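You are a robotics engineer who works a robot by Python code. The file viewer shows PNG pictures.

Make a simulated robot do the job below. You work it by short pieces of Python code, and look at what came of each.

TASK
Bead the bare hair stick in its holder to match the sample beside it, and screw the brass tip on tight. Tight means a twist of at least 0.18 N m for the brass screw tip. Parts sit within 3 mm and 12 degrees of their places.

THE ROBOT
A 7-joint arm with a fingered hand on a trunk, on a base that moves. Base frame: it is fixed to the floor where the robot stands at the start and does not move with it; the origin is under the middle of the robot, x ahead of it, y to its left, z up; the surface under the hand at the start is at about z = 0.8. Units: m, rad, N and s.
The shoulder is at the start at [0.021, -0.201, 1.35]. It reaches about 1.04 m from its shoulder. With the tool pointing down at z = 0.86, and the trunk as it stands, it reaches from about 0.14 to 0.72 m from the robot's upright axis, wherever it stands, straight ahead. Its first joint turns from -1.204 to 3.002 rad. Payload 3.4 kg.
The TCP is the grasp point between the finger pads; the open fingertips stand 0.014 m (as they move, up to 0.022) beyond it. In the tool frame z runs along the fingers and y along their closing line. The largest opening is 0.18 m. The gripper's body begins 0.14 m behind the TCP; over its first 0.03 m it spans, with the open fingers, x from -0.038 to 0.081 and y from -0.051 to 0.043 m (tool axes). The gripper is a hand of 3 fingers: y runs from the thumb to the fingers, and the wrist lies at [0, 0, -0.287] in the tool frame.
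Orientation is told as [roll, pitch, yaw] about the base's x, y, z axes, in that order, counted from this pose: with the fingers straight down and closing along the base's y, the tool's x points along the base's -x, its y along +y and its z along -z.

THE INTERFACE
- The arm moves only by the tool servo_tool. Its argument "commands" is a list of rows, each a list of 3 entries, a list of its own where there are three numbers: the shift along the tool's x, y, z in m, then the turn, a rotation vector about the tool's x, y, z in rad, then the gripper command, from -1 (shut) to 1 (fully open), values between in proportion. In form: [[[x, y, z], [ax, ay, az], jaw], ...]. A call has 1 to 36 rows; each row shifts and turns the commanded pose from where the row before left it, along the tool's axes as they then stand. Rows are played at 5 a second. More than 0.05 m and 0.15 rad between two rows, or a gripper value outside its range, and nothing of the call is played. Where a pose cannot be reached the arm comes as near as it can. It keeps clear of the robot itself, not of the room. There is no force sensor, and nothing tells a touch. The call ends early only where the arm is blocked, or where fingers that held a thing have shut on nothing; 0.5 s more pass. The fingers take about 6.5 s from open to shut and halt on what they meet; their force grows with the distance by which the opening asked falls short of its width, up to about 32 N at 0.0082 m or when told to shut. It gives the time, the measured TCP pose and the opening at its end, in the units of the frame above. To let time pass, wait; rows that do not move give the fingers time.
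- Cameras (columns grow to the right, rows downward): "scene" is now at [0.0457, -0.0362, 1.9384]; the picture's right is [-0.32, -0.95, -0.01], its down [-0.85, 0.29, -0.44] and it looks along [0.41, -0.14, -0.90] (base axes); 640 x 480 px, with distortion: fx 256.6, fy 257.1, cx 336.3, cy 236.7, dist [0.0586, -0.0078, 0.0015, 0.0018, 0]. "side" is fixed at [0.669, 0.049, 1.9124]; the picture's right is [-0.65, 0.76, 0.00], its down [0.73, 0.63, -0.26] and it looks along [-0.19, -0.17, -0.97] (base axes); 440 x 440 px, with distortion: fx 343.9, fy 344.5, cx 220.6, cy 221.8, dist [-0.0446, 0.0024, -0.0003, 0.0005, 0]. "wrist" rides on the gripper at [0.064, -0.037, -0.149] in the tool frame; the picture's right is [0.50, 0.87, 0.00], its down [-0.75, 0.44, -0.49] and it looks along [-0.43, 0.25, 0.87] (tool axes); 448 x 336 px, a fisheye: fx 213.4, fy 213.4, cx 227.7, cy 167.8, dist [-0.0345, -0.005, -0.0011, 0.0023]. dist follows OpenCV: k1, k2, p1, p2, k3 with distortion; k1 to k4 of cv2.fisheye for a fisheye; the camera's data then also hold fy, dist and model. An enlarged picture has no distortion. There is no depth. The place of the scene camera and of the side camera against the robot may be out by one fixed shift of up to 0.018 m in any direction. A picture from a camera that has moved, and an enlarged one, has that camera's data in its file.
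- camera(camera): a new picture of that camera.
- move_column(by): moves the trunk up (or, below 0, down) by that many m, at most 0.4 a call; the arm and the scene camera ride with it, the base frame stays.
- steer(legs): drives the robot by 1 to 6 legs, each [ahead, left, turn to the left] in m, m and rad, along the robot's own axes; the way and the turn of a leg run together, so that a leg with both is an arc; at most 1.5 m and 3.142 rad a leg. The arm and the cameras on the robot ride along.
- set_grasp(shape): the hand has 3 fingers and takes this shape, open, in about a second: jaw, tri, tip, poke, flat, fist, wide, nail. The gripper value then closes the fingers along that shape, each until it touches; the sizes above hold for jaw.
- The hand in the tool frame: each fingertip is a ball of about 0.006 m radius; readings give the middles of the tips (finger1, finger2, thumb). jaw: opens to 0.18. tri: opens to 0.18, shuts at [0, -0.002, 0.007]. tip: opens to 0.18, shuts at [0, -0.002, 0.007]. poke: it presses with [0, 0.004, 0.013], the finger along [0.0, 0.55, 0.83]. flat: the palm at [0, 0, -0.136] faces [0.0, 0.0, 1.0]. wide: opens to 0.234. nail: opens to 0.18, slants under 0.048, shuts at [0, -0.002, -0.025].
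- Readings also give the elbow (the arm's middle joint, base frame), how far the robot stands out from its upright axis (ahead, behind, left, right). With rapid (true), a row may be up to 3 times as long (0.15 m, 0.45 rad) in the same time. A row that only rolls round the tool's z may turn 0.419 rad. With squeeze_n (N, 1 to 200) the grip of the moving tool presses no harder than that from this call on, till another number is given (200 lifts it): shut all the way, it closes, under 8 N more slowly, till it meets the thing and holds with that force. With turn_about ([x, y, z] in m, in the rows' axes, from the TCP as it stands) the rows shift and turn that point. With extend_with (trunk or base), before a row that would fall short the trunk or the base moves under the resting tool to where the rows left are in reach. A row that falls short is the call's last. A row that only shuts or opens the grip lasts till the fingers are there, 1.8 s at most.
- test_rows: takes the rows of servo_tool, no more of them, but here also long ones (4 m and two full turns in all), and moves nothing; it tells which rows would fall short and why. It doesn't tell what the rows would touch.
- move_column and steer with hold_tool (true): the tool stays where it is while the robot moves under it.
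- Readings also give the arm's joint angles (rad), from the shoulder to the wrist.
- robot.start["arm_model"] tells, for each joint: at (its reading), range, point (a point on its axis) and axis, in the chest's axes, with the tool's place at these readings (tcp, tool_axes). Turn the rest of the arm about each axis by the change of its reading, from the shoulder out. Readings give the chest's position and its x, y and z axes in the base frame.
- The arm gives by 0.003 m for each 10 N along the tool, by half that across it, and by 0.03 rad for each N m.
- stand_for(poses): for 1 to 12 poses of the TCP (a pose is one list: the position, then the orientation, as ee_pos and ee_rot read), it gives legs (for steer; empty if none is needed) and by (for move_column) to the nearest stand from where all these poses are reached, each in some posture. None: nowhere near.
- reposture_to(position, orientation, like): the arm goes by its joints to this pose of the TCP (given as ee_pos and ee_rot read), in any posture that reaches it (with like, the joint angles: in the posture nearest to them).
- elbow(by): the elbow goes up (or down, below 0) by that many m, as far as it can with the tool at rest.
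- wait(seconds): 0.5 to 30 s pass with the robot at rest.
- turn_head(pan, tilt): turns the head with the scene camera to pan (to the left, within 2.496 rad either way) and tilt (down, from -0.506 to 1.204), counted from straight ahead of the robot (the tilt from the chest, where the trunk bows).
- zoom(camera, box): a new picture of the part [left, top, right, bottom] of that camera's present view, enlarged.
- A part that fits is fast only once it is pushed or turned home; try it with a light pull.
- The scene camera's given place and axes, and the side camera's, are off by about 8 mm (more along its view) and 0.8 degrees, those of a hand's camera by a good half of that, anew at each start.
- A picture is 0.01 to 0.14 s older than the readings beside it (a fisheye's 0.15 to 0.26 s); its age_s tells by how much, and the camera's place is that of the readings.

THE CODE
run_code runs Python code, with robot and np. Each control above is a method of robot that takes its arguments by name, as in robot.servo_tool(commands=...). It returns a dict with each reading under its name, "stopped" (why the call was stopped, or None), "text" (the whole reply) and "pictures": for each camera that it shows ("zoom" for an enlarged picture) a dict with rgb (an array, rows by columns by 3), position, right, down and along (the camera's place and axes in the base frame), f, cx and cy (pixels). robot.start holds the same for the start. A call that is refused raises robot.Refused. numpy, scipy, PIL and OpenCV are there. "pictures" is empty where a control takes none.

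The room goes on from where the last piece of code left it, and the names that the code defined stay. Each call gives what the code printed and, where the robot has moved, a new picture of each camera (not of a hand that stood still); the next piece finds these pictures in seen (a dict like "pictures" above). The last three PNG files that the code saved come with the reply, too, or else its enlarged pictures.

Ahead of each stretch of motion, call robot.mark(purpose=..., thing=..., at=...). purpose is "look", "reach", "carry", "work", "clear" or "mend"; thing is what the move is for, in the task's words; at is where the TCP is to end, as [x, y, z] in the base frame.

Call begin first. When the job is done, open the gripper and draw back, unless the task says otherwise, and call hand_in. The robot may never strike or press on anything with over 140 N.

Request:
begin()

```text
The code runs in /workdir/runs/start0.
time: 0.0
ee_pos: [0.3333, -0.5518, 1.1541]
ee_rot: [-0.001, 0.002, 0.001]
finger_gap: 0.18
shape: jaw
fingertips: [[0.0829, 0.0476, 0.0074], [-0.0841, 0.0483, 0.0069], [0.0, -0.0963, 0.0069]]
joint angles: [1.056, 1.827, -0.867, 2.142, 1.778, -1.67, -1.203]
elbow: [-0.0313, -0.5789, 1.4015]
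trunk travel left (down, up): [-0.455, 0.087]
robot x, y, heading: [0.0013, -0.0005, 0.001]
stands out: [0.425, 0.257, 0.236, 0.662]
chest position: [0.003, -0.0087, 1.3499]
chest axes: [[1.0, 0.0, -0.005], [0.0, 1.0, 0.0063], [0.005, -0.0063, 1.0]]
head pan, tilt: [-0.328, 1.117]
at 0 s; pictures: scene, wrist, side
```

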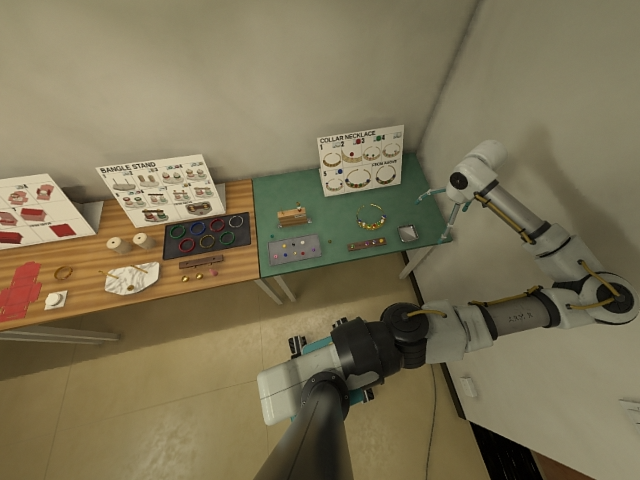

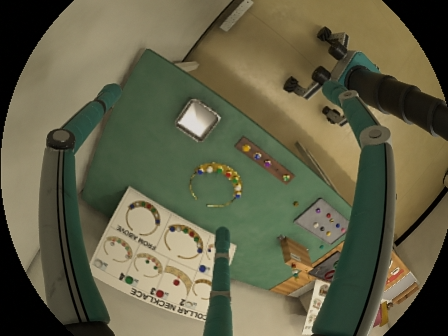

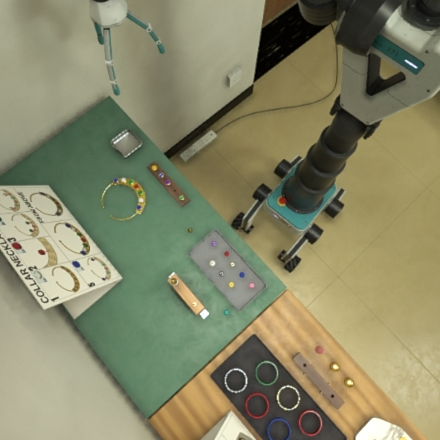

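```python
import cv2, json
from PIL import Image
print({k:v for k,v in robot.start.items() if k not in ('pictures','text')})
for k,p in robot.start['pictures'].items():
    print(k,{a:b for a,b in p.items() if a!='rgb'})
z1=robot.zoom(camera='side',box=[150,210,280,340])
z2=robot.zoom(camera='scene',box=[255,190,345,275])
for z in (z1,z2):
    print(z['text']); print({a:b for a,b in z['pictures']['zoom'].items() if a!='rgb'}, z['pictures']['zoom']['rgb'].shape)
```

```text
{'stopped': None, 'time': 0.0, 'ee_pos': [0.3333, -0.5518, 1.1541], 'ee_rot': [-0.001, 0.002, 0.001], 'finger_gap': 0.18, 'shape': 'jaw', 'fingertips': [[0.0829, 0.0476, 0.0074], [-0.0841, 0.0483, 0.0069], [0.0, -0.0963, 0.0069]], 'joint angles': [1.056, 1.827, -0.867, 2.142, 1.778, -1.67, -1.203], 'elbow': [-0.0313, -0.5789, 1.4015], 'trunk travel left (down, up)': [-0.455, 0.087], 'robot x, y, heading': [0.0013, -0.0005, 0.001], 'stands out': [0.425, 0.257, 0.236, 0.662], 'chest position': [0.003, -0.0087, 1.3499], 'chest axes': [[1.0, 0.0, -0.005], [0.0, 1.0, 0.0063], [0.005, -0.0063, 1.0]], 'head pan, tilt': [-0.328, 1.117], 'arm_model': {'at': [1.05662, 1.82719, -0.86795, 2.14117, 1.77884, -1.67045, -1.20253], 'range': [[-1.15192, 2.96706], [-0.40143, 2.56563], [-2.56563, 2.56563], [0.03491, 2.51327], [-2.86234, 2.86234], [-2.00713, 2.00713], [-3.00197, 3.00197]], 'point': [[0.0188, -0.1175, 0.0013], [0.0188, -0.1924, 0.0018], [-0.0068, -0.304, 0.0169], [-0.0354, -0.5705, 0.0586], [0.0807, -0.559, 0.0769], [0.3286, -0.534, 0.1019], [0.3289, -0.5347, 0.0469]], 'axis': [[0.0, -1.0, 0.0063], [-0.491, -0.0055, -0.8711], [-0.221, -0.9665, 0.1307], [-0.1701, 0.1701, 0.9706], [0.9276, 0.36, 0.0995], [0.3604, -0.9327, 0.0139], [0.005, -0.013, -0.9999]], 'slides': [False, False, False, False, False, False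, False], 'tcp': [0.3301, -0.5377, -0.1853], 'tool_axes': [[-1.0, -0.0005, -0.005], [-0.0004, 0.9999, -0.013], [0.005, -0.013, -0.9999]]}}
scene {'position': array([ 0.0457, -0.0362,  1.9384]), 'right': array([-0.3219, -0.9468, -0.0057]), 'down': array([-0.8516,  0.2922, -0.4352]), 'along': array([ 0.4137, -0.1352, -0.9003]), 'f': 256.6, 'cx': 336.3, 'cy': 236.7, 'fy': 257.1, 'dist': array([ 0.0586, -0.0078,  0.0015,  0.0018,  0.    ]), 'model': 'radial', 'age_s': 0.045}
wrist {'position': array([ 0.268 , -0.5891,  1.3021]), 'right': array([-0.4995,  0.8663,  0.0015]), 'down': array([0.755 , 0.4346, 0.491 ]), 'along': array([ 0.4248,  0.2463, -0.8711]), 'f': 213.4, 'cx': 227.7, 'cy': 167.8, 'fy': 213.4, 'dist': array([-0.0345, -0.005 , -0.0011,  0.0023]), 'model': 'fisheye', 'age_s': 0.225}
side {'position': array([0.669 , 0.049 , 1.9124]), 'right': array([-0.6523,  0.7579,  0.    ]), 'down': array([ 0.7327,  0.6306, -0.2559]), 'along': array([-0.194 , -0.1669, -0.9667]), 'f': 343.9, 'cx': 220.6, 'cy': 221.8, 'fy': 344.5, 'dist': array([-0.0446,  0.0024, -0.0003,  0.0005,  0.    ]), 'model': 'radial', 'age_s': 0.037}
3.36 times; it has an f, cx and cy of its own
{'position': array([0.669 , 0.049 , 1.9124]), 'right': array([-0.6523,  0.7579,  0.    ]), 'down': array([ 0.7327,  0.6306, -0.2559]), 'along': array([-0.194 , -0.1669, -0.9667]), 'f': 1156.2, 'cx': 239.1, 'cy': 39.9, 'age_s': 0.037} (440, 440, 3)
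5.67 times; it has an f, cx and cy of its own
{'position': array([ 0.0457, -0.0362,  1.9384]), 'right': array([-0.3219, -0.9468, -0.0057]), 'down': array([-0.8516,  0.2922, -0.4352]), 'along': array([ 0.4137, -0.1352, -0.9003]), 'f': 1454.0, 'cx': 524.6, 'cy': 263.7, 'age_s': 0.045} (480, 640, 3)
at 0 s; pictures: 002_zoom.png, 003_zoom.png
```

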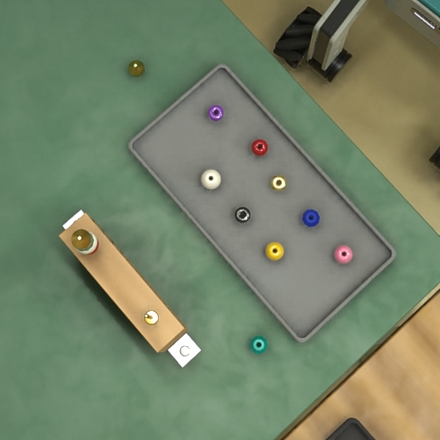

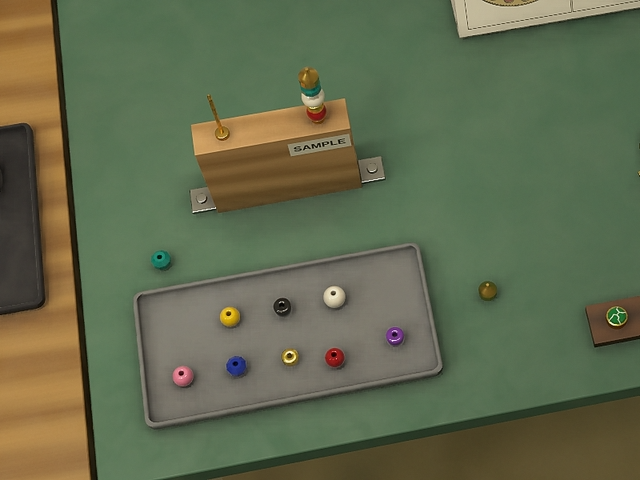

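```python
def Z(cam,box):
    return robot.zoom(camera=cam,box=box)['pictures']['zoom']
a=Z('scene',[290,198,310,218])
b=Z('scene',[272,200,312,230])
c=Z('side',[162,268,215,321])
def up(im,s): return cv2.resize(im,None,fx=s,fy=s,interpolation=cv2.INTER_CUBIC)
for p in (a,b,c): print({k:v for k,v in p.items() if k!='rgb'},p['rgb'].shape)
```

```text
{'position': array([ 0.0457, -0.0362,  1.9384]), 'right': array([-0.3219, -0.9468, -0.0057]), 'down': array([-0.8516,  0.2922, -0.4352]), 'along': array([ 0.4137, -0.1352, -0.9003]), 'f': 4141.0, 'cx': 904.9, 'cy': 702.0, 'age_s': 0.045} (480, 640, 3)
{'position': array([ 0.0457, -0.0362,  1.9384]), 'right': array([-0.3219, -0.9468, -0.0057]), 'down': array([-0.8516,  0.2922, -0.4352]), 'along': array([ 0.4137, -0.1352, -0.9003]), 'f': 4116.2, 'cx': 1029.3, 'cy': 586.6, 'age_s': 0.045} (480, 640, 3)
{'position': array([0.669 , 0.049 , 1.9124]), 'right': array([-0.6523,  0.7579,  0.    ]), 'down': array([ 0.7327,  0.6306, -0.2559]), 'along': array([-0.194 , -0.1669, -0.9667]), 'f': 2831.5, 'cx': 485.5, 'cy': -380.0, 'age_s': 0.037} (440, 440, 3)
at 0 s; pictures: 004_zoom.png, 005_zoom.png, 006_zoom.png
```

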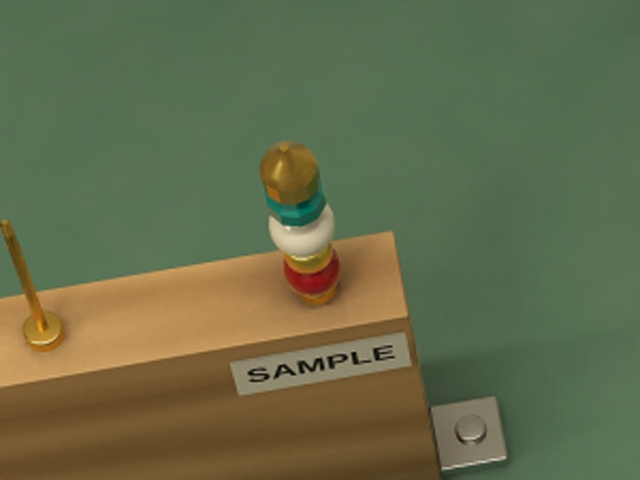

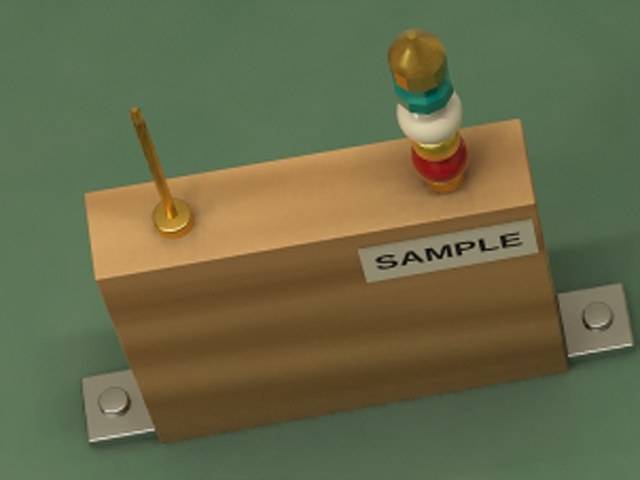

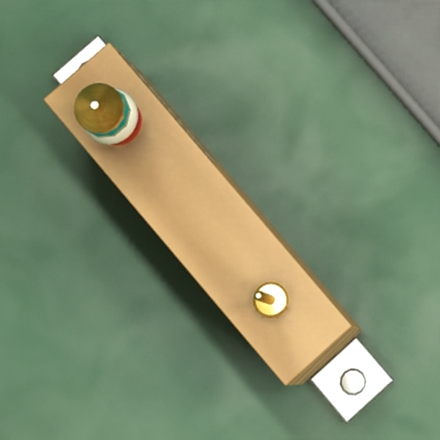

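```python
d=Z('scene',[268,235,308,265])
e=Z('scene',[295,230,335,260])
f=Z('side',[195,228,262,295])
for p in (d,e,f): print({k:v for k,v in p.items() if k!='rgb'},p['rgb'].shape)
```

```text
{'position': array([ 0.0457, -0.0362,  1.9384]), 'right': array([-0.3219, -0.9468, -0.0057]), 'down': array([-0.8516,  0.2922, -0.4352]), 'along': array([ 0.4137, -0.1352, -0.9003]), 'f': 4116.2, 'cx': 1092.9, 'cy': 28.1, 'age_s': 0.045} (480, 640, 3)
{'position': array([ 0.0457, -0.0362,  1.9384]), 'right': array([-0.3219, -0.9468, -0.0057]), 'down': array([-0.8516,  0.2922, -0.4352]), 'along': array([ 0.4137, -0.1352, -0.9003]), 'f': 4108.1, 'cx': 660.2, 'cy': 107.2, 'age_s': 0.045} (480, 640, 3)
{'position': array([0.669 , 0.049 , 1.9124]), 'right': array([-0.6523,  0.7579,  0.    ]), 'down': array([ 0.7327,  0.6306, -0.2559]), 'along': array([-0.194 , -0.1669, -0.9667]), 'f': 2251.7, 'cx': 168.0, 'cy': -40.2, 'age_s': 0.037} (440, 440, 3)
at 0 s; pictures: 007_zoom.png, 008_zoom.png, 009_zoom.png
```

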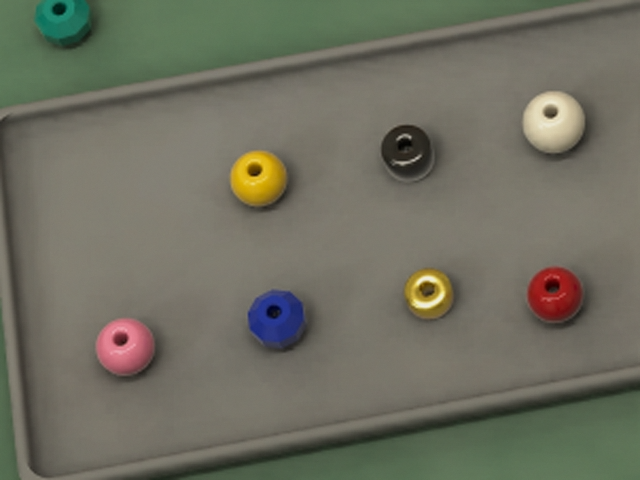

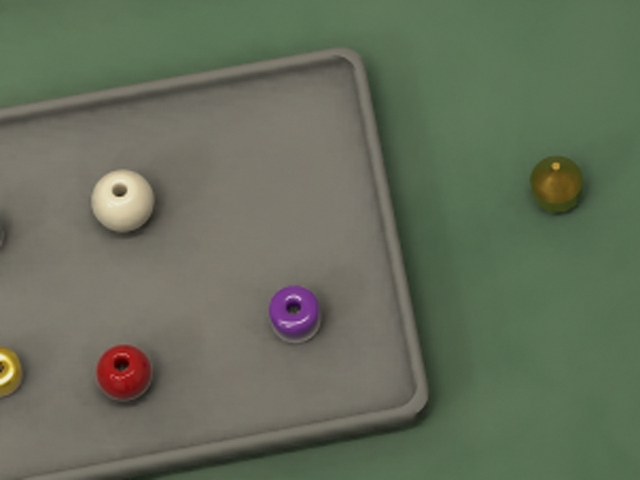

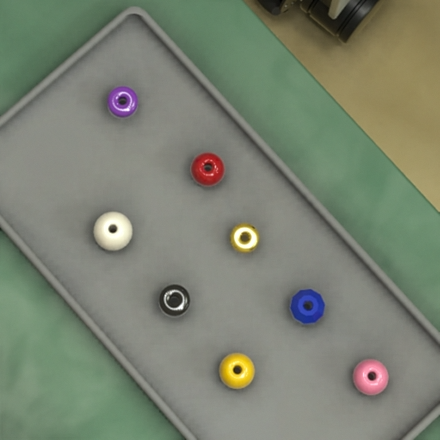

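```python
from scipy.spatial.transform import Rotation as Rot
np.set_printoptions(precision=4,suppress=True,linewidth=160)
def ray(p,u,v):
    d=p['right']*(u-p['cx'])/p['f']+p['down']*(v-p['cy'])/p['f']+p['along']
    return np.array(p['position']),d/np.linalg.norm(d)
def tri(rays):
    A=np.zeros((3,3));b=np.zeros(3)
    for o,d in rays:
        M=np.eye(3)-np.outer(d,d);A+=M;b+=M@o
    x=np.linalg.solve(A,b)
    return x,[float(np.linalg.norm(np.cross(x-o,d))) for o,d in rays]
s1=z1['pictures']['zoom'];s2=z2['pictures']['zoom']
obs={'red':[(d,555,294),(f,207.5,169.5)],'gold':[(d,429,293.5),(f,244.5,237.5)],'white':[(d,554,122),(f,113,230.5)],
'teal':[(d,64,19),(s1,259,344.5)],'tip':[(e,556,184),(s1,136,68)],'pintop':[(b,136,110),(c,258.5,296)],'pinbase':[(b,172,214),(c,270,299)],
'sampletop':[(b,411,34),(c,94.5,104.5)],'pink':[(d,125.5,346),(f,371,377)],
'c1':[(b,86,193),(c,286,386)],'c2':[(b,520,119),(c,45,98)]}
for k,o in obs.items():
    print(k,*tri([ray(*x) for x in o]))
w1=Z('wrist',[270,185,360,285])
h1=Z('side',[85,15,175,105])
h2=Z('scene',[405,180,485,250])
print({k:v for k,v in w1.items() if k!='rgb'})
```

```text
red [ 0.5194 -0.0402  0.8481] [0.012920278610481109, 0.012920278610481093]
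gold [ 0.5323 -0.006   0.8453] [0.012906056941822314, 0.01290605694182229]
white [ 0.5709 -0.0546  0.8501] [0.01322816825537229, 0.013228168255372309]
teal [0.6541 0.0744 0.841 ] [0.012839550694490557, 0.012839550694490533]
tip [ 0.5375 -0.177   0.8466] [0.01394721451245924, 0.013947214512459257]
pintop [ 0.6965 -0.0077  0.9939] [0.012353570141556096, 0.01235357014155612]
pinbase [ 0.6963 -0.0076  0.9403] [0.01295145323437656, 0.012951453234376489]
sampletop [ 0.6858 -0.0843  1.0099] [0.012879554530851265, 0.01287955453085125]
pink [0.5437 0.0803 0.8461] [0.012312366321992617, 0.012312366321992636]
c1 [0.7141 0.0145 0.9352] [0.012564835482446968, 0.012564835482446917]
c2 [ 0.6965 -0.1095  0.939 ] [0.013389646284173048, 0.013389646284172971]
{'position': array([ 0.268 , -0.5891,  1.3021]), 'right': array([-0.4995,  0.8663,  0.0015]), 'down': array([0.755 , 0.4346, 0.491 ]), 'along': array([ 0.4248,  0.2463, -0.8711]), 'f': 662.8, 'cx': -126.4, 'cy': -54.3, 'age_s': 0.225}
at 0 s; pictures: 010_zoom.png, 011_zoom.png, 012_zoom.png
```

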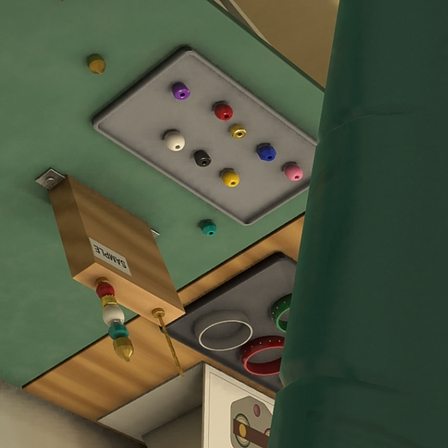

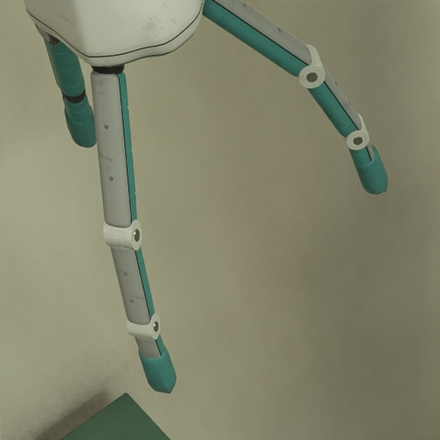

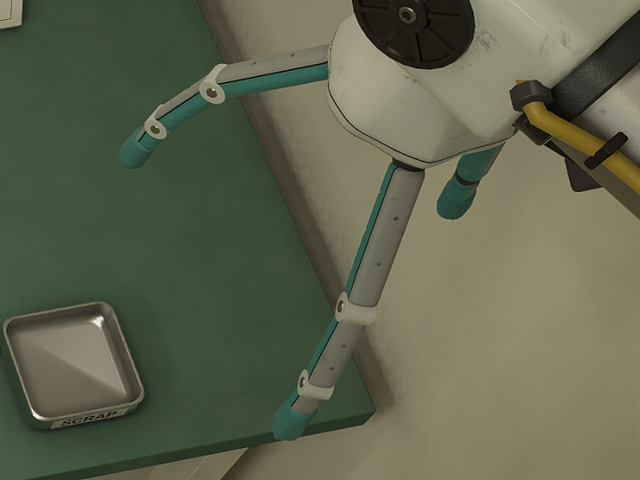

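```python
w2=Z('wrist',[280,252,312,284])
w3=Z('wrist',[308,203,342,243])
w4=Z('wrist',[284,192,308,214])
for p in (w2,w3,w4): print({k:v for k,v in p.items() if k!='rgb'})
```

```text
{'position': array([ 0.268 , -0.5891,  1.3021]), 'right': array([-0.4995,  0.8663,  0.0015]), 'down': array([0.755 , 0.4346, 0.491 ]), 'along': array([ 0.4248,  0.2463, -0.8711]), 'f': 1671.3, 'cx': -399.6, 'cy': -687.1, 'age_s': 0.225}
{'position': array([ 0.268 , -0.5891,  1.3021]), 'right': array([-0.4995,  0.8663,  0.0015]), 'down': array([0.755 , 0.4346, 0.491 ]), 'along': array([ 0.4248,  0.2463, -0.8711]), 'f': 1671.3, 'cx': -643.9, 'cy': -273.2, 'age_s': 0.225}
{'position': array([ 0.268 , -0.5891,  1.3021]), 'right': array([-0.4995,  0.8663,  0.0015]), 'down': array([0.755 , 0.4346, 0.491 ]), 'along': array([ 0.4248,  0.2463, -0.8711]), 'f': 1671.3, 'cx': -342.0, 'cy': -68.4, 'age_s': 0.225}
at 0 s; pictures: 013_zoom.png, 014_zoom.png, 015_zoom.png
```

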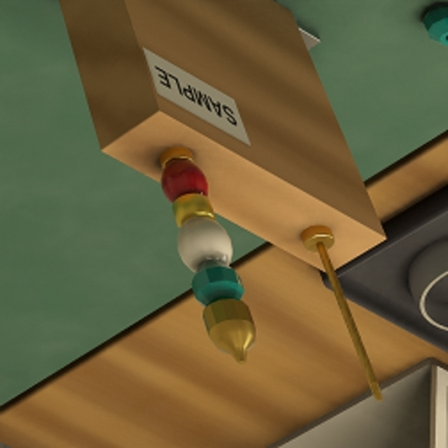

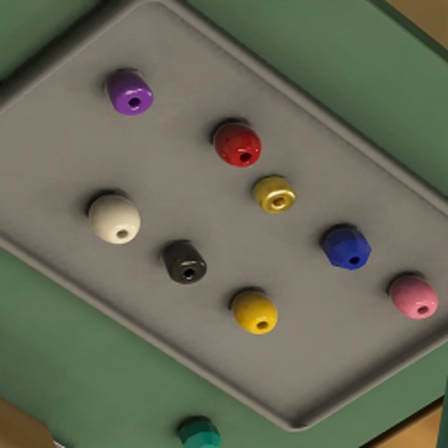

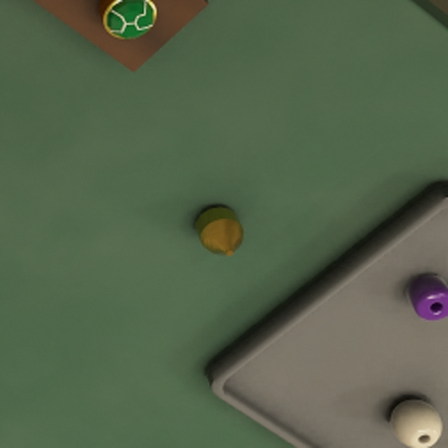

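```python
wf1=Z('wrist',[85,70,135,120])
wf2=Z('wrist',[325,75,375,125])
wf3=Z('wrist',[198,215,248,265])
for p in (wf1,wf2,wf3): print({k:v for k,v in p.items() if k!='rgb'})
```

```text
{'position': array([ 0.268 , -0.5891,  1.3021]), 'right': array([-0.4995,  0.8663,  0.0015]), 'down': array([0.755 , 0.4346, 0.491 ]), 'along': array([ 0.4248,  0.2463, -0.8711]), 'f': 1044.5, 'cx': 946.5, 'cy': 676.8, 'age_s': 0.225}
{'position': array([ 0.268 , -0.5891,  1.3021]), 'right': array([-0.4995,  0.8663,  0.0015]), 'down': array([0.755 , 0.4346, 0.491 ]), 'along': array([ 0.4248,  0.2463, -0.8711]), 'f': 1026.2, 'cx': -517.0, 'cy': 641.4, 'age_s': 0.225}
{'position': array([ 0.268 , -0.5891,  1.3021]), 'right': array([-0.4995,  0.8663,  0.0015]), 'down': array([0.755 , 0.4346, 0.491 ]), 'along': array([ 0.4248,  0.2463, -0.8711]), 'f': 1640.0, 'cx': 264.1, 'cy': -369.6, 'age_s': 0.225}
at 0 s; pictures: 016_zoom.png, 017_zoom.png, 018_zoom.png
```

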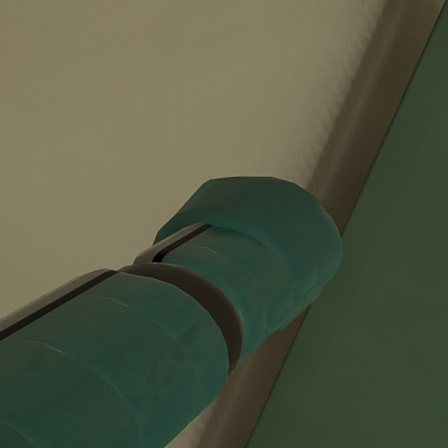

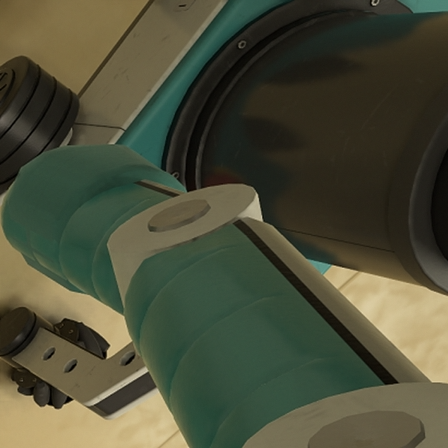

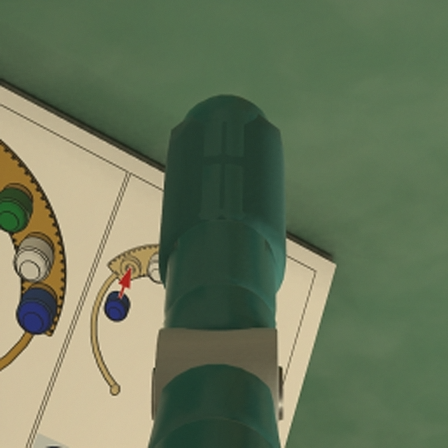

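```python
from scipy.optimize import least_squares
R0=np.diag([-1.,1,-1])
def Rof(rot): return Rot.from_euler('xyz',rot).as_matrix()@R0
def rotof(R): return Rot.from_matrix(R@R0).as_euler('xyz')
S=robot.start
def meta(p,cam):
    m={k:v for k,v in p.items() if k!='rgb'};m['cam']=cam;return m
for p in (a,b,d,e,h2,s2): p['cam']='scene'
for p in (c,f,h1,s1): p['cam']='side'
for p in (w1,w2,w3,w4,wf1,wf2,wf3): p['cam']='wrist'
def Z(cam,box):
    p=robot.zoom(camera=cam,box=[int(round(x)) for x in box])['pictures']['zoom'];p['cam']=cam;return p
CAL={'scene':np.zeros(6),'side':np.zeros(6),'wrist':np.zeros(6)}
def campose(p,cal=None):
    q=(cal or CAL)[p['cam']]
    Rc=np.stack([p['right'],p['down'],p['along']],1)
    U,_,Vt=np.linalg.svd(Rc);Rc=U@Vt
    return np.array(p['position'])+Rc@q[:3],Rc@Rot.from_rotvec(q[3:]).as_matrix()
def proj(p,X,cal=None):
    o,Rc=campose(p,cal);x=Rc.T@(np.array(X)-o)
    return np.array([p['cx']+p['f']*x[0]/x[2],p['cy']+p['f']*x[1]/x[2]])
def ray(p,u,v):
    o,Rc=campose(p);dd=Rc@np.array([(u-p['cx'])/p['f'],(v-p['cy'])/p['f'],1]);return o,dd/np.linalg.norm(dd)
def tips(r): return np.array(r['ee_pos'])+np.array(r['fingertips'])@Rof(r['ee_rot']).T
T0=tips(S)
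for nm,p in (('h1',h1),('h2',h2),('wf1',wf1),('wf2',wf2),('wf3',wf3)): print(nm,[proj(p,t).round(0) for t in T0])
OBS={'red':[(d,555,294),(f,207.5,169.5),(w3,237,144)],'gold':[(d,429,293.5),(f,244.5,237.5),(w3,274.5,194.5)],'white':[(d,554,122),(f,113,230.5),(w3,114.5,219)],
'teal':[(d,64,19),(s1,259,344.5),(w1,209,228)],'tiptop':[(e,555.5,166),(w4,230.5,252.5)],'tip':[(e,556,184),(s1,136,68),(w4,219.5,229)],
'pintop':[(b,136,110),(c,258.5,296),(w2,378.5,398)],'pinbase':[(b,172,214),(c,270,299),(w2,318.5,240)],
'sampletop':[(b,411,34),(c,94.5,104.5),(w2,241,359)],'pink':[(d,125.5,346),(f,371,377),(w3,414,297)],
'redh':[(d,552,286),(f,208,167.5),(w3,245,156.5)],'whiteh':[(d,550.5,111),(f,113,228.5),(w3,122.5,234)],'goldh':[(d,427.5,289),(f,245,237),(w3,279,201.5)],
'c1':[(b,86,193),(c,286,386)],'c2':[(b,520,119),(c,45,98),(w2,102,151)],'c3':[(b,536,203),(c,108,43),(w2,160,111)],'c4':[(b,97,279),(c,352,329),(w2,386,237)]}
KNOWN=[(h1,375,181,T0[0],3),(h1,162,380,T0[1],3),(h1,82,134,T0[2],3),(h2,287,428,T0[0],3),(h2,131,156,T0[1],3),(h2,451,207,T0[2],3)]
def BA(verbose=True,extra=None):
    global CAL,PT
    names=list(OBS);cams=list(CAL)
    x0=np.concatenate([CAL[k] for k in cams]+[tri([ray(*o[:3]) for o in OBS[n]])[0] for n in names])
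    def unpack(x): return {k:x[6*i:6*i+6] for i,k in enumerate(cams)},{n:x[6*len(cams)+3*i:6*len(cams)+3*i+3] for i,n in enumerate(names)}
    def res(x):
        cal,P=unpack(x);r=[]
        for k in cams:
            s=0.55 if k=='wrist' else 1.2
            r+=list(cal[k][:3]/(np.array([.007,.007,.01])*s))+list(cal[k][3:]/(0.011*s))
        for n in names:
            for o in OBS[n]:
                p=o[0];dist=np.linalg.norm(P[n]-p['position'])
                sg=np.hypot(o[3] if len(o)>3 else 1.2,0.0002*p['f']/dist)
                r+=list((proj(p,P[n],cal)-o[1:3])/sg)
        for p,u,v,X,sg in KNOWN: r+=list((proj(p,X,cal)-[u,v])/sg)
        r+=list((P['pintop']-P['pinbase'])[:2]/0.0003)
        r+=[(P['c1'][2]-P[k][2])/0.0004 for k in ('c2','c3','c4')]
        if extra: r+=list(extra(cal,P))
        return np.array(r)
    sol=least_squares(res,x0,x_scale=0.001,loss='soft_l1',f_scale=2)
    CAL,PT=unpack(sol.x)
    cov=np.linalg.inv(sol.jac.T@sol.jac);sd=unpack(np.sqrt(np.diag(cov)))
    if verbose:
        print('cost',sol.cost,len(sol.fun))
        for k in cams: print(k,CAL[k],sd[0][k])
        for n in names: print(n,PT[n],sd[1][n],[tuple((proj(o[0],PT[n])-o[1:3]).round(1).tolist()) for o in OBS[n]])
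        print([tuple((proj(p,X)-[u,v]).round(1).tolist()) for p,u,v,X,sg in KNOWN])
BA()
```

```text
h1 [array([395., 179.]), array([187., 373.]), array([112., 133.])]
h2 [array([368., 458.]), array([206., 182.]), array([535., 235.])]
wf1 [array([1523.,  306.]), array([ 944., 1028.]), array([354., 308.])]
wf2 [array([ 50., 277.]), array([-520.,  986.]), array([-1099.,   279.])]
wf3 [array([1170., -951.]), array([260., 182.]), array([-666., -949.])]
cost 15.294312190551127 133
scene [ 0.0162  0.0038 -0.015  -0.0103  0.0171  0.0059] [0.006  0.0048 0.0061 0.0051 0.0056 0.004 ]
side [-0.0031 -0.0078  0.0151  0.0015  0.0124  0.0026] [0.0042 0.0049 0.0065 0.0049 0.0041 0.0045]
wrist [ 0.0031  0.0057  0.0077 -0.003   0.0005  0.0018] [0.0023 0.003  0.0027 0.0043 0.004  0.0039]
red [ 0.5024 -0.0555  0.8157] [0.003  0.0037 0.0048] [(0.1, 0.1), (0.1, 0.1), (-0.1, 0.1)]
gold [ 0.5159 -0.0205  0.8133] [0.0032 0.0039 0.0049] [(0.4, -0.1), (0.3, 0.4), (0.0, 0.1)]
white [ 0.5551 -0.0708  0.8175] [0.0032 0.0036 0.0048] [(0.2, -0.1), (-0.1, 0.3), (0.3, -0.1)]
teal [0.6401 0.0605 0.8123] [0.004  0.0046 0.0054] [(-0.2, -0.2), (0.3, -0.4), (-0.2, -0.3)]
tiptop [ 0.5201 -0.1968  0.8235] [0.0028 0.0029 0.0047] [(0.1, 0.4), (-0.2, 0.3)]
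tip [ 0.5202 -0.1968  0.8102] [0.0028 0.0029 0.0048] [(0.3, 0.4), (-0.1, 0.5), (-0.0, 0.3)]
pintop [ 0.684  -0.0236  0.9699] [0.0037 0.0038 0.0041] [(-0.5, -0.7), (0.3, -0.6), (0.1, -0.5)]
pinbase [ 0.6839 -0.0236  0.9124] [0.0037 0.0039 0.0045] [(1.0, 0.5), (0.2, 0.9), (-0.2, 0.6)]
sampletop [ 0.6735 -0.1021  0.9827] [0.0034 0.0033 0.0039] [(1.2, 1.3), (-0.2, 1.1), (0.0, 0.9)]
pink [0.528  0.0678 0.8167] [0.0035 0.0045 0.005 ] [(-0.0, -0.1), (0.5, -0.2), (-0.3, 0.1)]
redh [ 0.5024 -0.0553  0.8222] [0.003  0.0037 0.0047] [(0.1, -0.1), (0.2, 0.1), (-0.0, -0.0)]
whiteh [ 0.5552 -0.0707  0.8253] [0.0032 0.0036 0.0048] [(0.3, 0.2), (-0.2, 0.4), (0.2, 0.1)]
goldh [ 0.5159 -0.0205  0.817 ] [0.0032 0.0039 0.0048] [(0.0, -0.1), (0.2, -0.0), (-0.0, -0.1)]
c1 [ 0.7017 -0.0012  0.9089] [0.004  0.0041 0.0044] [(-0.6, -0.1), (-0.3, -0.6)]
c2 [ 0.6839 -0.1282  0.9091] [0.0035 0.0033 0.0044] [(0.1, -0.0), (-0.8, 0.6), (0.8, -1.2)]
c3 [ 0.6552 -0.1244  0.9089] [0.0034 0.0033 0.0043] [(-0.6, -0.7), (0.4, -0.5), (-0.3, -0.5)]
c4 [0.6729 0.0031 0.9087] [0.0038 0.0041 0.0044] [(-1.9, -0.4), (-0.6, -2.0), (-0.0, 0.0)]
[(-1.6, 0.3), (-0.1, -1.2), (2.1, -0.4), (-0.6, -1.9), (0.1, 1.0), (-0.9, 0.5)]
at 0 s; pictures: none, as the robot has not moved
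```

```python
from scipy.spatial.transform import Slerp
from scipy.special import comb
LAST=S
CMD={'p':np.array(S['ee_pos']),'R':Rof(S['ee_rot']),'g':1.0}
def G(w): return float(np.clip(w/0.09-1,-1,1))
def bez(P,n=400):
    P=np.array(P,float);k=len(P)-1;t=np.linspace(0,1,n)[:,None]
    return sum(comb(k,i)*t**i*(1-t)**(k-i)*P[i] for i in range(k+1))
def ease(n,ramp=0.3):
    t=(np.arange(n)+.5)/n
    v=np.sin(np.minimum(1,np.minimum(t,1-t)/ramp)*np.pi/2) if ramp>0 else np.ones(n)
    return np.cumsum(v)/v.sum()
def plan(ctrl,R1=None,g1=None,n=None,vmax=0.03,gspan=(0,0.8),rspan=(0,0.9),ramp=0.3):
    p0,Ra,g0=CMD['p'],CMD['R'],CMD['g']
    R1=Ra if R1 is None else R1; g1=g0 if g1 is None else g1
    C=bez([p0]+list(ctrl));L=np.r_[0,np.cumsum(np.linalg.norm(np.diff(C,axis=0),axis=1))]
    if n is None: n=int(min(36,max(2,np.ceil(L[-1]/vmax/0.78))))
    s=ease(n,ramp);rv=Rot.from_matrix(Ra.T@R1).as_rotvec();out=[]
    for i,si in enumerate(s):
        p=np.array([np.interp(si*L[-1],L,C[:,j]) for j in range(3)])
        a_=np.clip((si-rspan[0])/(rspan[1]-rspan[0]),0,1);b_=np.clip(((i+1)/n-gspan[0])/(gspan[1]-gspan[0]),0,1)
        out.append((p,Ra@Rot.from_rotvec(rv*a_).as_matrix(),g0+(g1-g0)*b_))
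    return out
def rows(way):
    p,R=CMD['p'],CMD['R'];out=[]
    for q,Q,g in way:
        out.append([(R.T@(q-p)).tolist(),Rot.from_matrix(R.T@Q).as_rotvec().tolist(),float(g)]);p,R=q,Q
    return out
LOG=[]
def go(way,**kw):
    global LAST
    r=robot.servo_tool(commands=rows(way),**kw)
    CMD.update(p=way[-1][0].copy(),R=way[-1][1].copy(),g=way[-1][2]);LAST=r;LOG.append((dict(CMD),r))
    print('t',r['time'],'stopped',r['stopped'],'\n cmd',CMD['p'],rotof(CMD['R']),'\n got',r['ee_pos'],r['ee_rot'],'gap',r['finger_gap'],'\n tips',r['fingertips'],'\n q',r['joint angles'],'elbow',r['elbow'],'chest',r['chest position'])
    return r
RD=Rof([0,0,np.pi/2])
w=plan([[0.42,-0.30,1.12],[0.5024,-0.0555,1.03],[0.5024,-0.0555,0.875]],RD,G(0.036),n=28,gspan=(0,0.9))
print(robot.test_rows(commands=rows(w))['text'])
tw=[w[-1]]+[(np.array(p),RD,-0.6) for p in ([.5024,-.0555,.82],[.684,-.024,1.02],[.684,-.024,.92],[.64,.06,1.0],[.64,.06,.817],[.52,-.197,.817])]
t=robot.test_rows(commands=rows(tw));print(t)
```

```text
every row is in reach
fingertips at the last pose, as now bent (base frame): [[0.453, -0.138, 0.87], [0.453, 0.028, 0.87], [0.597, -0.055, 0.87]]
{'stopped': None, 'text': 'every row is in reach\nfingertips at the last pose, as now bent (base frame): [[0.471, -0.28, 0.812], [0.471, -0.114, 0.812], [0.615, -0.197, 0.812]]', 'every row is in reach': '', 'fingertips at the last pose, as now bent (base frame)': [[0.471, -0.28, 0.812], [0.471, -0.114, 0.812], [0.615, -0.197, 0.812]], 'pictures': {}}
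at 0 s; pictures: scene, wrist, side
```

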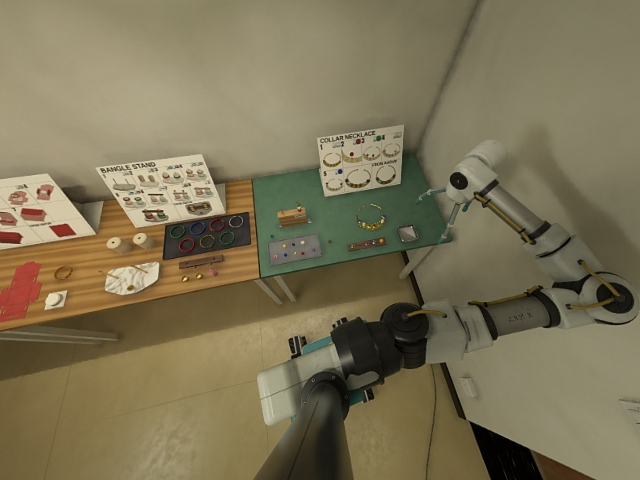

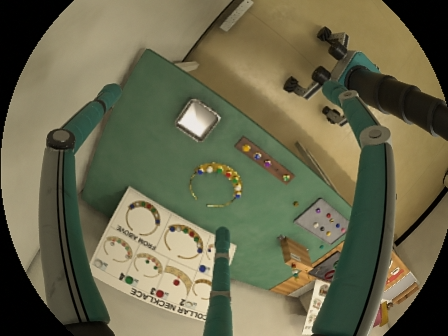

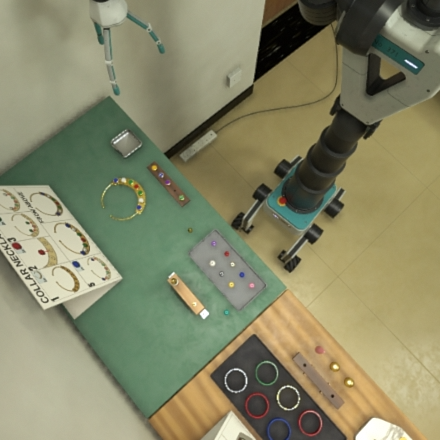

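```python
robot.mark(purpose='reach',thing='red bead',at=[0.5024,-0.0555,0.823])
r=go(w)
def pix(cam,X,r=None):
    p=dict((r or LAST)['pictures'][cam]);p['cam']=cam
    o,Rc=campose(p);x=Rc.T@(np.array(X)-o);K=np.array([[p['f'],0,p['cx']],[0,p['fy'],p['cy']],[0,0,1.]])
    if p['model']=='fisheye': u=cv2.fisheye.projectPoints(x.reshape(1,1,3),np.zeros(3),np.zeros(3),K,np.array(p['dist']))[0]
    else: u=cv2.projectPoints(x.reshape(1,1,3),np.zeros(3),np.zeros(3),K,np.array(p['dist']))[0]
    return u.ravel()
def ZA(cam,X,h):
    u,v=pix(cam,X);k=4/3 if cam=='scene' else 1
    H,W=LAST['pictures'][cam]['rgb'].shape[:2]
    p=Z(cam,[max(0,u-h*k),max(0,v-h),min(W,u+h*k),min(H,v+h)]);p['r']={k:v for k,v in LAST.items() if k not in('pictures','text')};return p
A1=ZA('wrist',PT['red'],55);A2=ZA('scene',[0.51,-0.05,0.84],16);A3=ZA('scene',PT['pinbase']+[0,-0.04,0.02],16)
for p in (A1,A2,A3): print({k:v for k,v in p.items() if k not in('rgb','r')})
```

```text
t 6.8 stopped None 
 cmd [ 0.5024 -0.0555  0.875 ] [0.     0.     1.5708] 
 got [0.5005, -0.0549, 0.8777] [-0.001, -0.004, 1.57] gap 0.0358 
 tips [[0.0217, 0.0118, 0.0067], [-0.0209, 0.0129, 0.0075], [-0.0005, -0.0238, 0.0065]] 
 q [1.035, 0.55, -1.426, 1.916, 1.089, -1.583, -1.812] elbow [0.317, -0.3737, 1.1763] chest [0.0053, -0.005, 1.3503]
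Traceback (most recent call last):
  File "code9", line 13, in <module>
    A1=ZA('wrist',PT['red'],55);A2=ZA('scene',[0.51,-0.05,0.84],16);A3=ZA('scene',PT['pinbase']+[0,-0.04,0.02],16)
  File "code9", line 10, in ZA
    u,v=pix(cam,X);k=4/3 if cam=='scene' else 1
        ~~~^^^^^^^
  File "code9", line 4, in pix
    p=dict((r or LAST)['pictures'][cam]);p['cam']=cam
           ~~~~~~~~~~~~~~~~~~~~~~~^^^^^
KeyError: 'wrist'
at 7 s; pictures: scene, wrist, side
```

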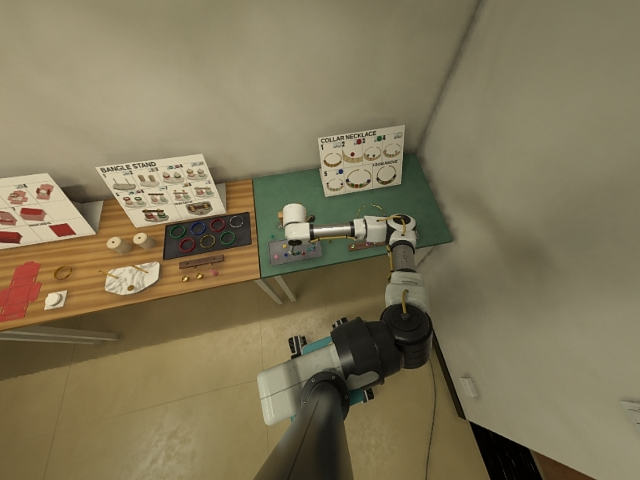

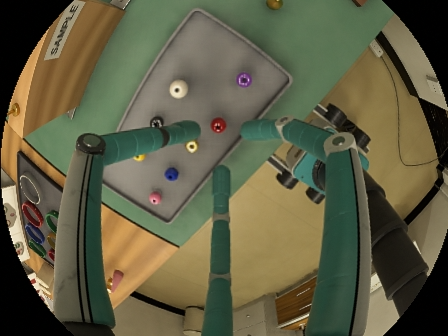

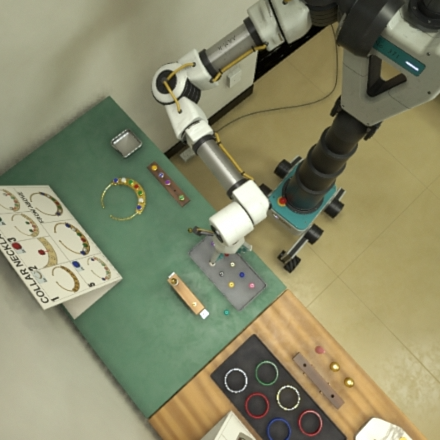

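```python
CAMC={}
def cur(cam):
    key=(cam,len(LOG))
    if key not in CAMC:
        rr=robot.camera(camera=cam);p=rr['pictures'][cam];p['cam']=cam;CAMC[key]=p
    return CAMC[key]
def pix(cam,X):
    p=cur(cam)
    o,Rc=campose(p);x=Rc.T@(np.array(X)-o);K=np.array([[p['f'],0,p['cx']],[0,p['fy'],p['cy']],[0,0,1.]])
    if p['model']=='fisheye': u=cv2.fisheye.projectPoints(x.reshape(1,1,3),np.zeros(3),np.zeros(3),K,np.array(p['dist']))[0]
    else: u=cv2.projectPoints(x.reshape(1,1,3),np.zeros(3),np.zeros(3),K,np.array(p['dist']))[0]
    return u.ravel()
print(robot.camera(camera='wrist')['text'])
A1=ZA('wrist',PT['red']+[0.012,0.005,0],55);A2=ZA('scene',[0.51,-0.05,0.84],16);A3=ZA('side',[0.52,-0.05,0.84],26)
for p in (A1,A2,A3): print({k:v for k,v in p.items() if k not in('rgb','r')})
for p in (A1,A2,A3): print({k:proj(p,PT[k]).round(0).tolist() for k in ('red','redh','white','whiteh','gold','goldh')},[proj(p,t).round(0).tolist() for t in tips(LAST)])
```

```text
taken
Traceback (most recent call last):
  File "code10", line 14, in <module>
    A1=ZA('wrist',PT['red']+[0.012,0.005,0],55);A2=ZA('scene',[0.51,-0.05,0.84],16);A3=ZA('side',[0.52,-0.05,0.84],26)
  File "code9", line 11, in ZA
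    H,W=LAST['pictures'][cam]['rgb'].shape[:2]
        ~~~~~~~~~~~~~~~~^^^^^
KeyError: 'wrist'
at 7 s; pictures: none, as the robot has not moved
```

```python
def ZA(cam,X,h):
    u,v=pix(cam,X);k=4/3 if cam=='scene' else 1
    H,W=cur(cam)['rgb'].shape[:2]
    p=Z(cam,[max(0,u-h*k),max(0,v-h),min(W,u+h*k),min(H,v+h)]);p['r']={k:v for k,v in LAST.items() if k not in('pictures','text')};return p
A1=ZA('wrist',PT['red']+[0.012,0.005,0],55);A2=ZA('scene',[0.51,-0.05,0.84],16);A3=ZA('side',[0.52,-0.05,0.84],26)
for p in (A1,A2,A3): print({k:v for k,v in p.items() if k not in('rgb','r')})
for p in (A1,A2,A3): print({k:proj(p,PT[k]).round(0).tolist() for k in ('red','redh','white','whiteh','gold','goldh')},[proj(p,t).round(0).tolist() for t in tips(LAST)])
```

```text
{'position': array([ 0.5358, -0.1186,  1.0258]), 'right': array([-0.8677, -0.4971, -0.002 ]), 'down': array([-0.4329,  0.7536,  0.4947]), 'along': array([-0.2444,  0.43  , -0.8691]), 'f': 753.1, 'cx': 299.3, 'cy': 428.6, 'age_s': 0.239, 'cam': 'wrist'}
{'position': array([ 0.0494, -0.0303,  1.9388]), 'right': array([-0.3219, -0.9468, -0.0022]), 'down': array([-0.8525,  0.2908, -0.4344]), 'along': array([ 0.412 , -0.138 , -0.9007]), 'f': 3827.1, 'cx': 838.6, 'cy': 42.3, 'age_s': 0.026, 'cam': 'scene'}
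{'position': array([0.669 , 0.049 , 1.9124]), 'right': array([-0.6523,  0.7579,  0.    ]), 'down': array([ 0.7327,  0.6306, -0.2559]), 'along': array([-0.194 , -0.1669, -0.9667]), 'f': 2904.4, 'cx': 182.7, 'cy': -85.5, 'age_s': 0.051, 'cam': 'side'}
{'red': [280.0, 256.0], 'redh': [279.0, 263.0], 'white': [126.0, 103.0], 'whiteh': [119.0, 108.0], 'gold': [184.0, 332.0], 'goldh': [182.0, 336.0]} [[381.0, 281.0], [286.0, 435.0], [180.0, 288.0]]
{'red': [347.0, 291.0], 'redh': [345.0, 283.0], 'white': [346.0, 131.0], 'whiteh': [343.0, 121.0], 'gold': [230.0, 290.0], 'goldh': [229.0, 286.0]} [[408.0, 243.0], [273.0, 290.0], [304.0, 163.0]]
{'red': [234.0, 185.0], 'redh': [235.0, 183.0], 'white': [112.0, 264.0], 'whiteh': [111.0, 262.0], 'gold': [282.0, 273.0], 'goldh': [282.0, 272.0]} [[218.0, 93.0], [311.0, 167.0], [201.0, 207.0]]
at 7 s; pictures: 026_zoom.png, 028_zoom.png, 030_zoom.png
```

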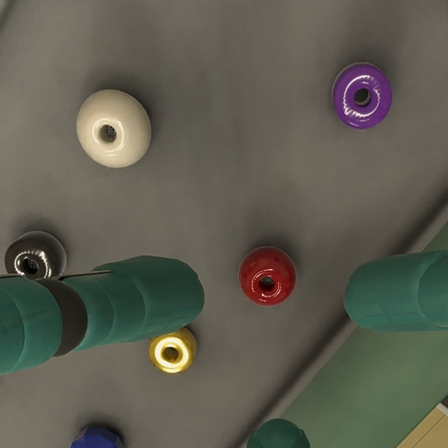

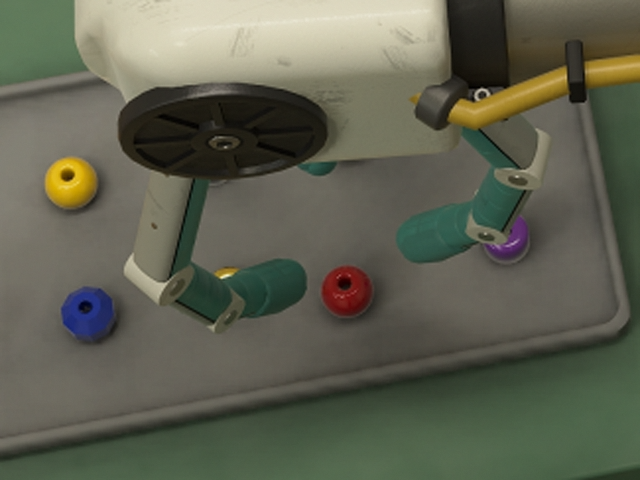

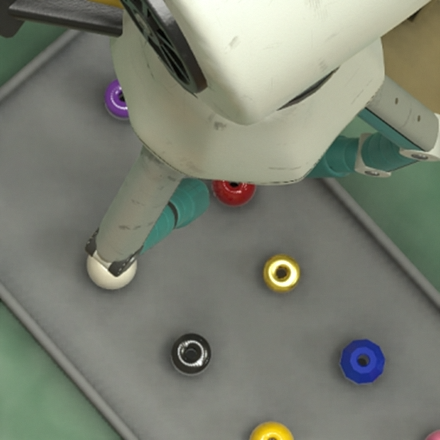

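```python
A4=Z('wrist',[185,108,255,182]);A5=Z('wrist',[2,90,32,125]);A6=Z('wrist',[135,160,185,210])
for p in (A4,A5,A6): print({k:v for k,v in p.items() if k in('f','cx','cy')})
print([proj(A4,t).round(0).tolist() for t in tips(LAST)], proj(A5,PT['pinbase']),proj(A5,PT['c4']),proj(A6,PT['pink']))
```

```text
{'f': 1242.3, 'cx': 271.4, 'cy': 363.8}
{'f': 244.8, 'cx': 524.9, 'cy': 524.9}
{'f': 1643.9, 'cx': 781.5, 'cy': 78.5}
[[407.0, 120.0], [249.0, 374.0], [74.0, 133.0]] [ 65.3335 385.322 ] [128.472  457.0003] [212.4618 297.7773]
at 7 s; pictures: 031_zoom.png, 032_zoom.png, 033_zoom.png
```

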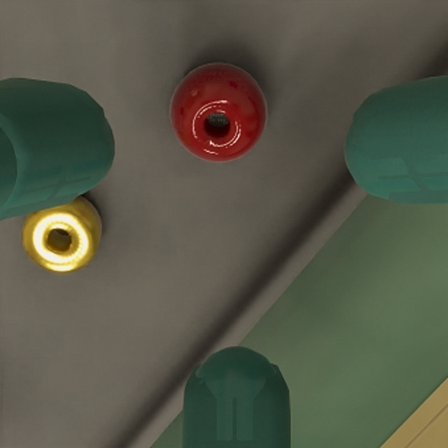

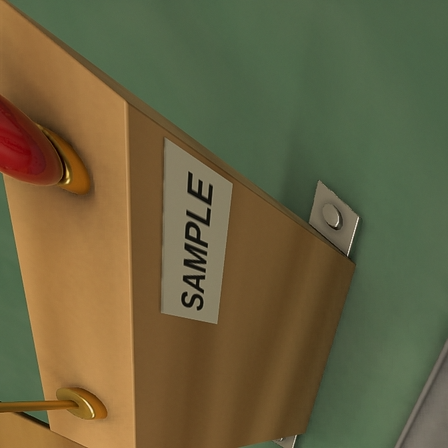

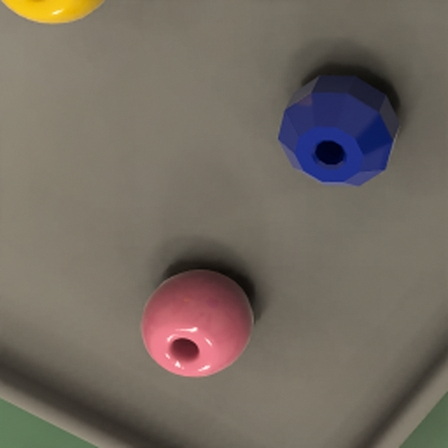

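```python
th=np.arcsin(0.492)
RM=np.stack([[.5,np.sqrt(3)/2,0],[-np.sqrt(3)/2*np.cos(th),.5*np.cos(th),-np.sin(th)],[-np.sqrt(3)/2*np.sin(th),.5*np.sin(th),np.cos(th)]],1)
PM=np.array([0.064,-0.037,-0.149])
def toolpose(p):
    Rc=np.stack([p['right'],p['down'],p['along']],1);U,_,Vt=np.linalg.svd(Rc);R=U@Vt@RM.T
    return np.array(p['position'])-R@PM,R
def ntips(p,gap):
    o,R=toolpose(p);rr=gap/2+0.006
    return o+np.array([[rr*.866,rr/2,.007],[-rr*.866,rr/2,.007],[0,-rr,.007]])@R.T
for p in (w1,A1): print(toolpose(p)[0],rotof(toolpose(p)[1]))
T0=ntips(w1,.18);T1=ntips(A1,.036)
KNOWN=[(h1,375,181,T0[0],3),(h1,162,380,T0[1],3),(h1,82,134,T0[2],3),(h2,287,428,T0[0],3),(h2,131,156,T0[1],3),(h2,451,207,T0[2],3),
(A4,390,150,T1[0],4),(A4,237,388,T1[1],4),(A4,70,147,T1[2],4),(wf3,225,140,T0[1],6),(A2,418,241,T1[0],2.5),(A2,285,280,T1[1],2.5),(A2,316,155,T1[2],3),(A3,193,195,T1[2],3)]
OBS['red']+=[(A4,218,112,2),(A2,347,291.5)];OBS['redh']+=[(A4,217.5,125,2),(A2,344,283)]
OBS['white']+=[(A1,114,128.5)];OBS['whiteh']+=[(A1,107.5,133)]
OBS['goldh']+=[(A4,58,239.5,2),(A3,282,272)];OBS['gold']+=[(A3,281.5,273)]
OBS['pink']+=[(A6,198,323,2)]
OBS['pinbase']+=[(A5,76,404,2)];OBS['c3']+=[(A5,127,101,2)]
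BA()
```

```text
[ 0.3318 -0.552   1.153 ] [ 0.0007  0.0017 -0.0006]
[ 0.499  -0.0539  0.877 ] [-0.0002 -0.0036  1.5675]
cost 20.846963974147748 173
scene [ 0.0186  0.0061 -0.0228 -0.0107  0.0122  0.0056] [0.0054 0.0037 0.0016 0.0032 0.0045 0.0016]
side [-0.0001 -0.0079  0.0078 -0.0011  0.0134  0.0013] [0.0029 0.0044 0.0015 0.004  0.0027 0.0018]
wrist [ 0.0051  0.0043  0.0064 -0.0034  0.001   0.0022] [0.0004 0.0004 0.0007 0.0015 0.001  0.0019]
red [ 0.5015 -0.0501  0.8127] [0.0004 0.0004 0.0009] [(-0.1, 0.3), (0.3, -0.1), (0.2, -0.0), (0.1, -0.7), (-0.1, -0.4)]
gold [ 0.5152 -0.0149  0.8104] [0.0004 0.0005 0.0009] [(0.4, -0.2), (0.2, 0.3), (0.1, -0.0), (0.2, 0.1)]
white [ 0.5549 -0.0656  0.8144] [0.0004 0.0005 0.001 ] [(0.1, -0.3), (-0.2, 0.4), (0.1, -0.1), (0.3, 0.2)]
teal [0.6405 0.0671 0.8092] [0.0008 0.0008 0.0016] [(-0.1, -0.2), (0.3, -0.2), (-0.1, -0.3)]
tiptop [ 0.5195 -0.1926  0.8205] [0.0006 0.0005 0.0011] [(0.1, 0.5), (-0.3, 0.4)]
tip [ 0.5196 -0.1926  0.807 ] [0.0006 0.0005 0.0011] [(0.3, 0.4), (-0.0, 0.4), (-0.1, 0.4)]
pintop [ 0.6847 -0.0182  0.9682] [0.0006 0.0006 0.001 ] [(-0.8, -0.6), (0.4, -0.5), (0.1, -0.5)]
pinbase [ 0.6846 -0.0181  0.9103] [0.0005 0.0006 0.001 ] [(1.2, 0.5), (0.1, 0.7), (-0.1, 0.8), (0.3, -1.1)]
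sampletop [ 0.6741 -0.0974  0.9812] [0.0006 0.0006 0.001 ] [(1.0, 1.2), (-0.1, 0.9), (-0.2, 0.9)]
pink [0.5273 0.0742 0.8138] [0.0004 0.0006 0.0009] [(-0.0, -0.1), (0.3, -0.2), (-0.1, -0.1), (-0.2, 0.1)]
redh [ 0.5016 -0.0501  0.8195] [0.0004 0.0004 0.0009] [(0.0, -0.1), (0.2, -0.3), (0.3, 0.0), (-1.1, -0.5), (0.4, 0.3)]
whiteh [ 0.5549 -0.0656  0.8223] [0.0004 0.0005 0.001 ] [(0.5, 0.0), (-0.4, 0.3), (-0.0, -0.0), (-0.1, 0.5)]
goldh [ 0.5153 -0.0148  0.814 ] [0.0004 0.0005 0.0009] [(-0.3, -0.5), (0.0, 0.1), (-0.2, -0.1), (1.3, 0.3), (0.0, 0.2)]
c1 [0.7026 0.0046 0.9066] [0.0006 0.0007 0.0009] [(-0.5, -0.0), (-0.3, -0.4)]
c2 [ 0.6847 -0.1235  0.9068] [0.0005 0.0006 0.0009] [(0.1, -0.1), (-0.6, 0.6), (0.6, -1.1)]
c3 [ 0.6558 -0.1196  0.9066] [0.0005 0.0005 0.0009] [(-0.7, -0.7), (0.7, -0.5), (-0.3, -0.5), (0.1, -0.3)]
c4 [0.6735 0.0089 0.9065] [0.0006 0.0007 0.0009] [(-1.9, -0.4), (-0.7, -1.8), (-0.0, -0.0)]
[(-3.2, 0.5), (-0.3, -3.9), (2.6, 0.3), (-1.2, -3.8), (3.1, 1.9), (-1.6, 0.6), (2.1, -1.6), (-2.0, 1.1), (-1.1, 2.1), (-0.2, -0.7), (-1.2, -1.0), (0.6, 1.1), (3.0, 3.1), (-1.0, 1.6)]
at 7 s; pictures: none, as the robot has not moved
```

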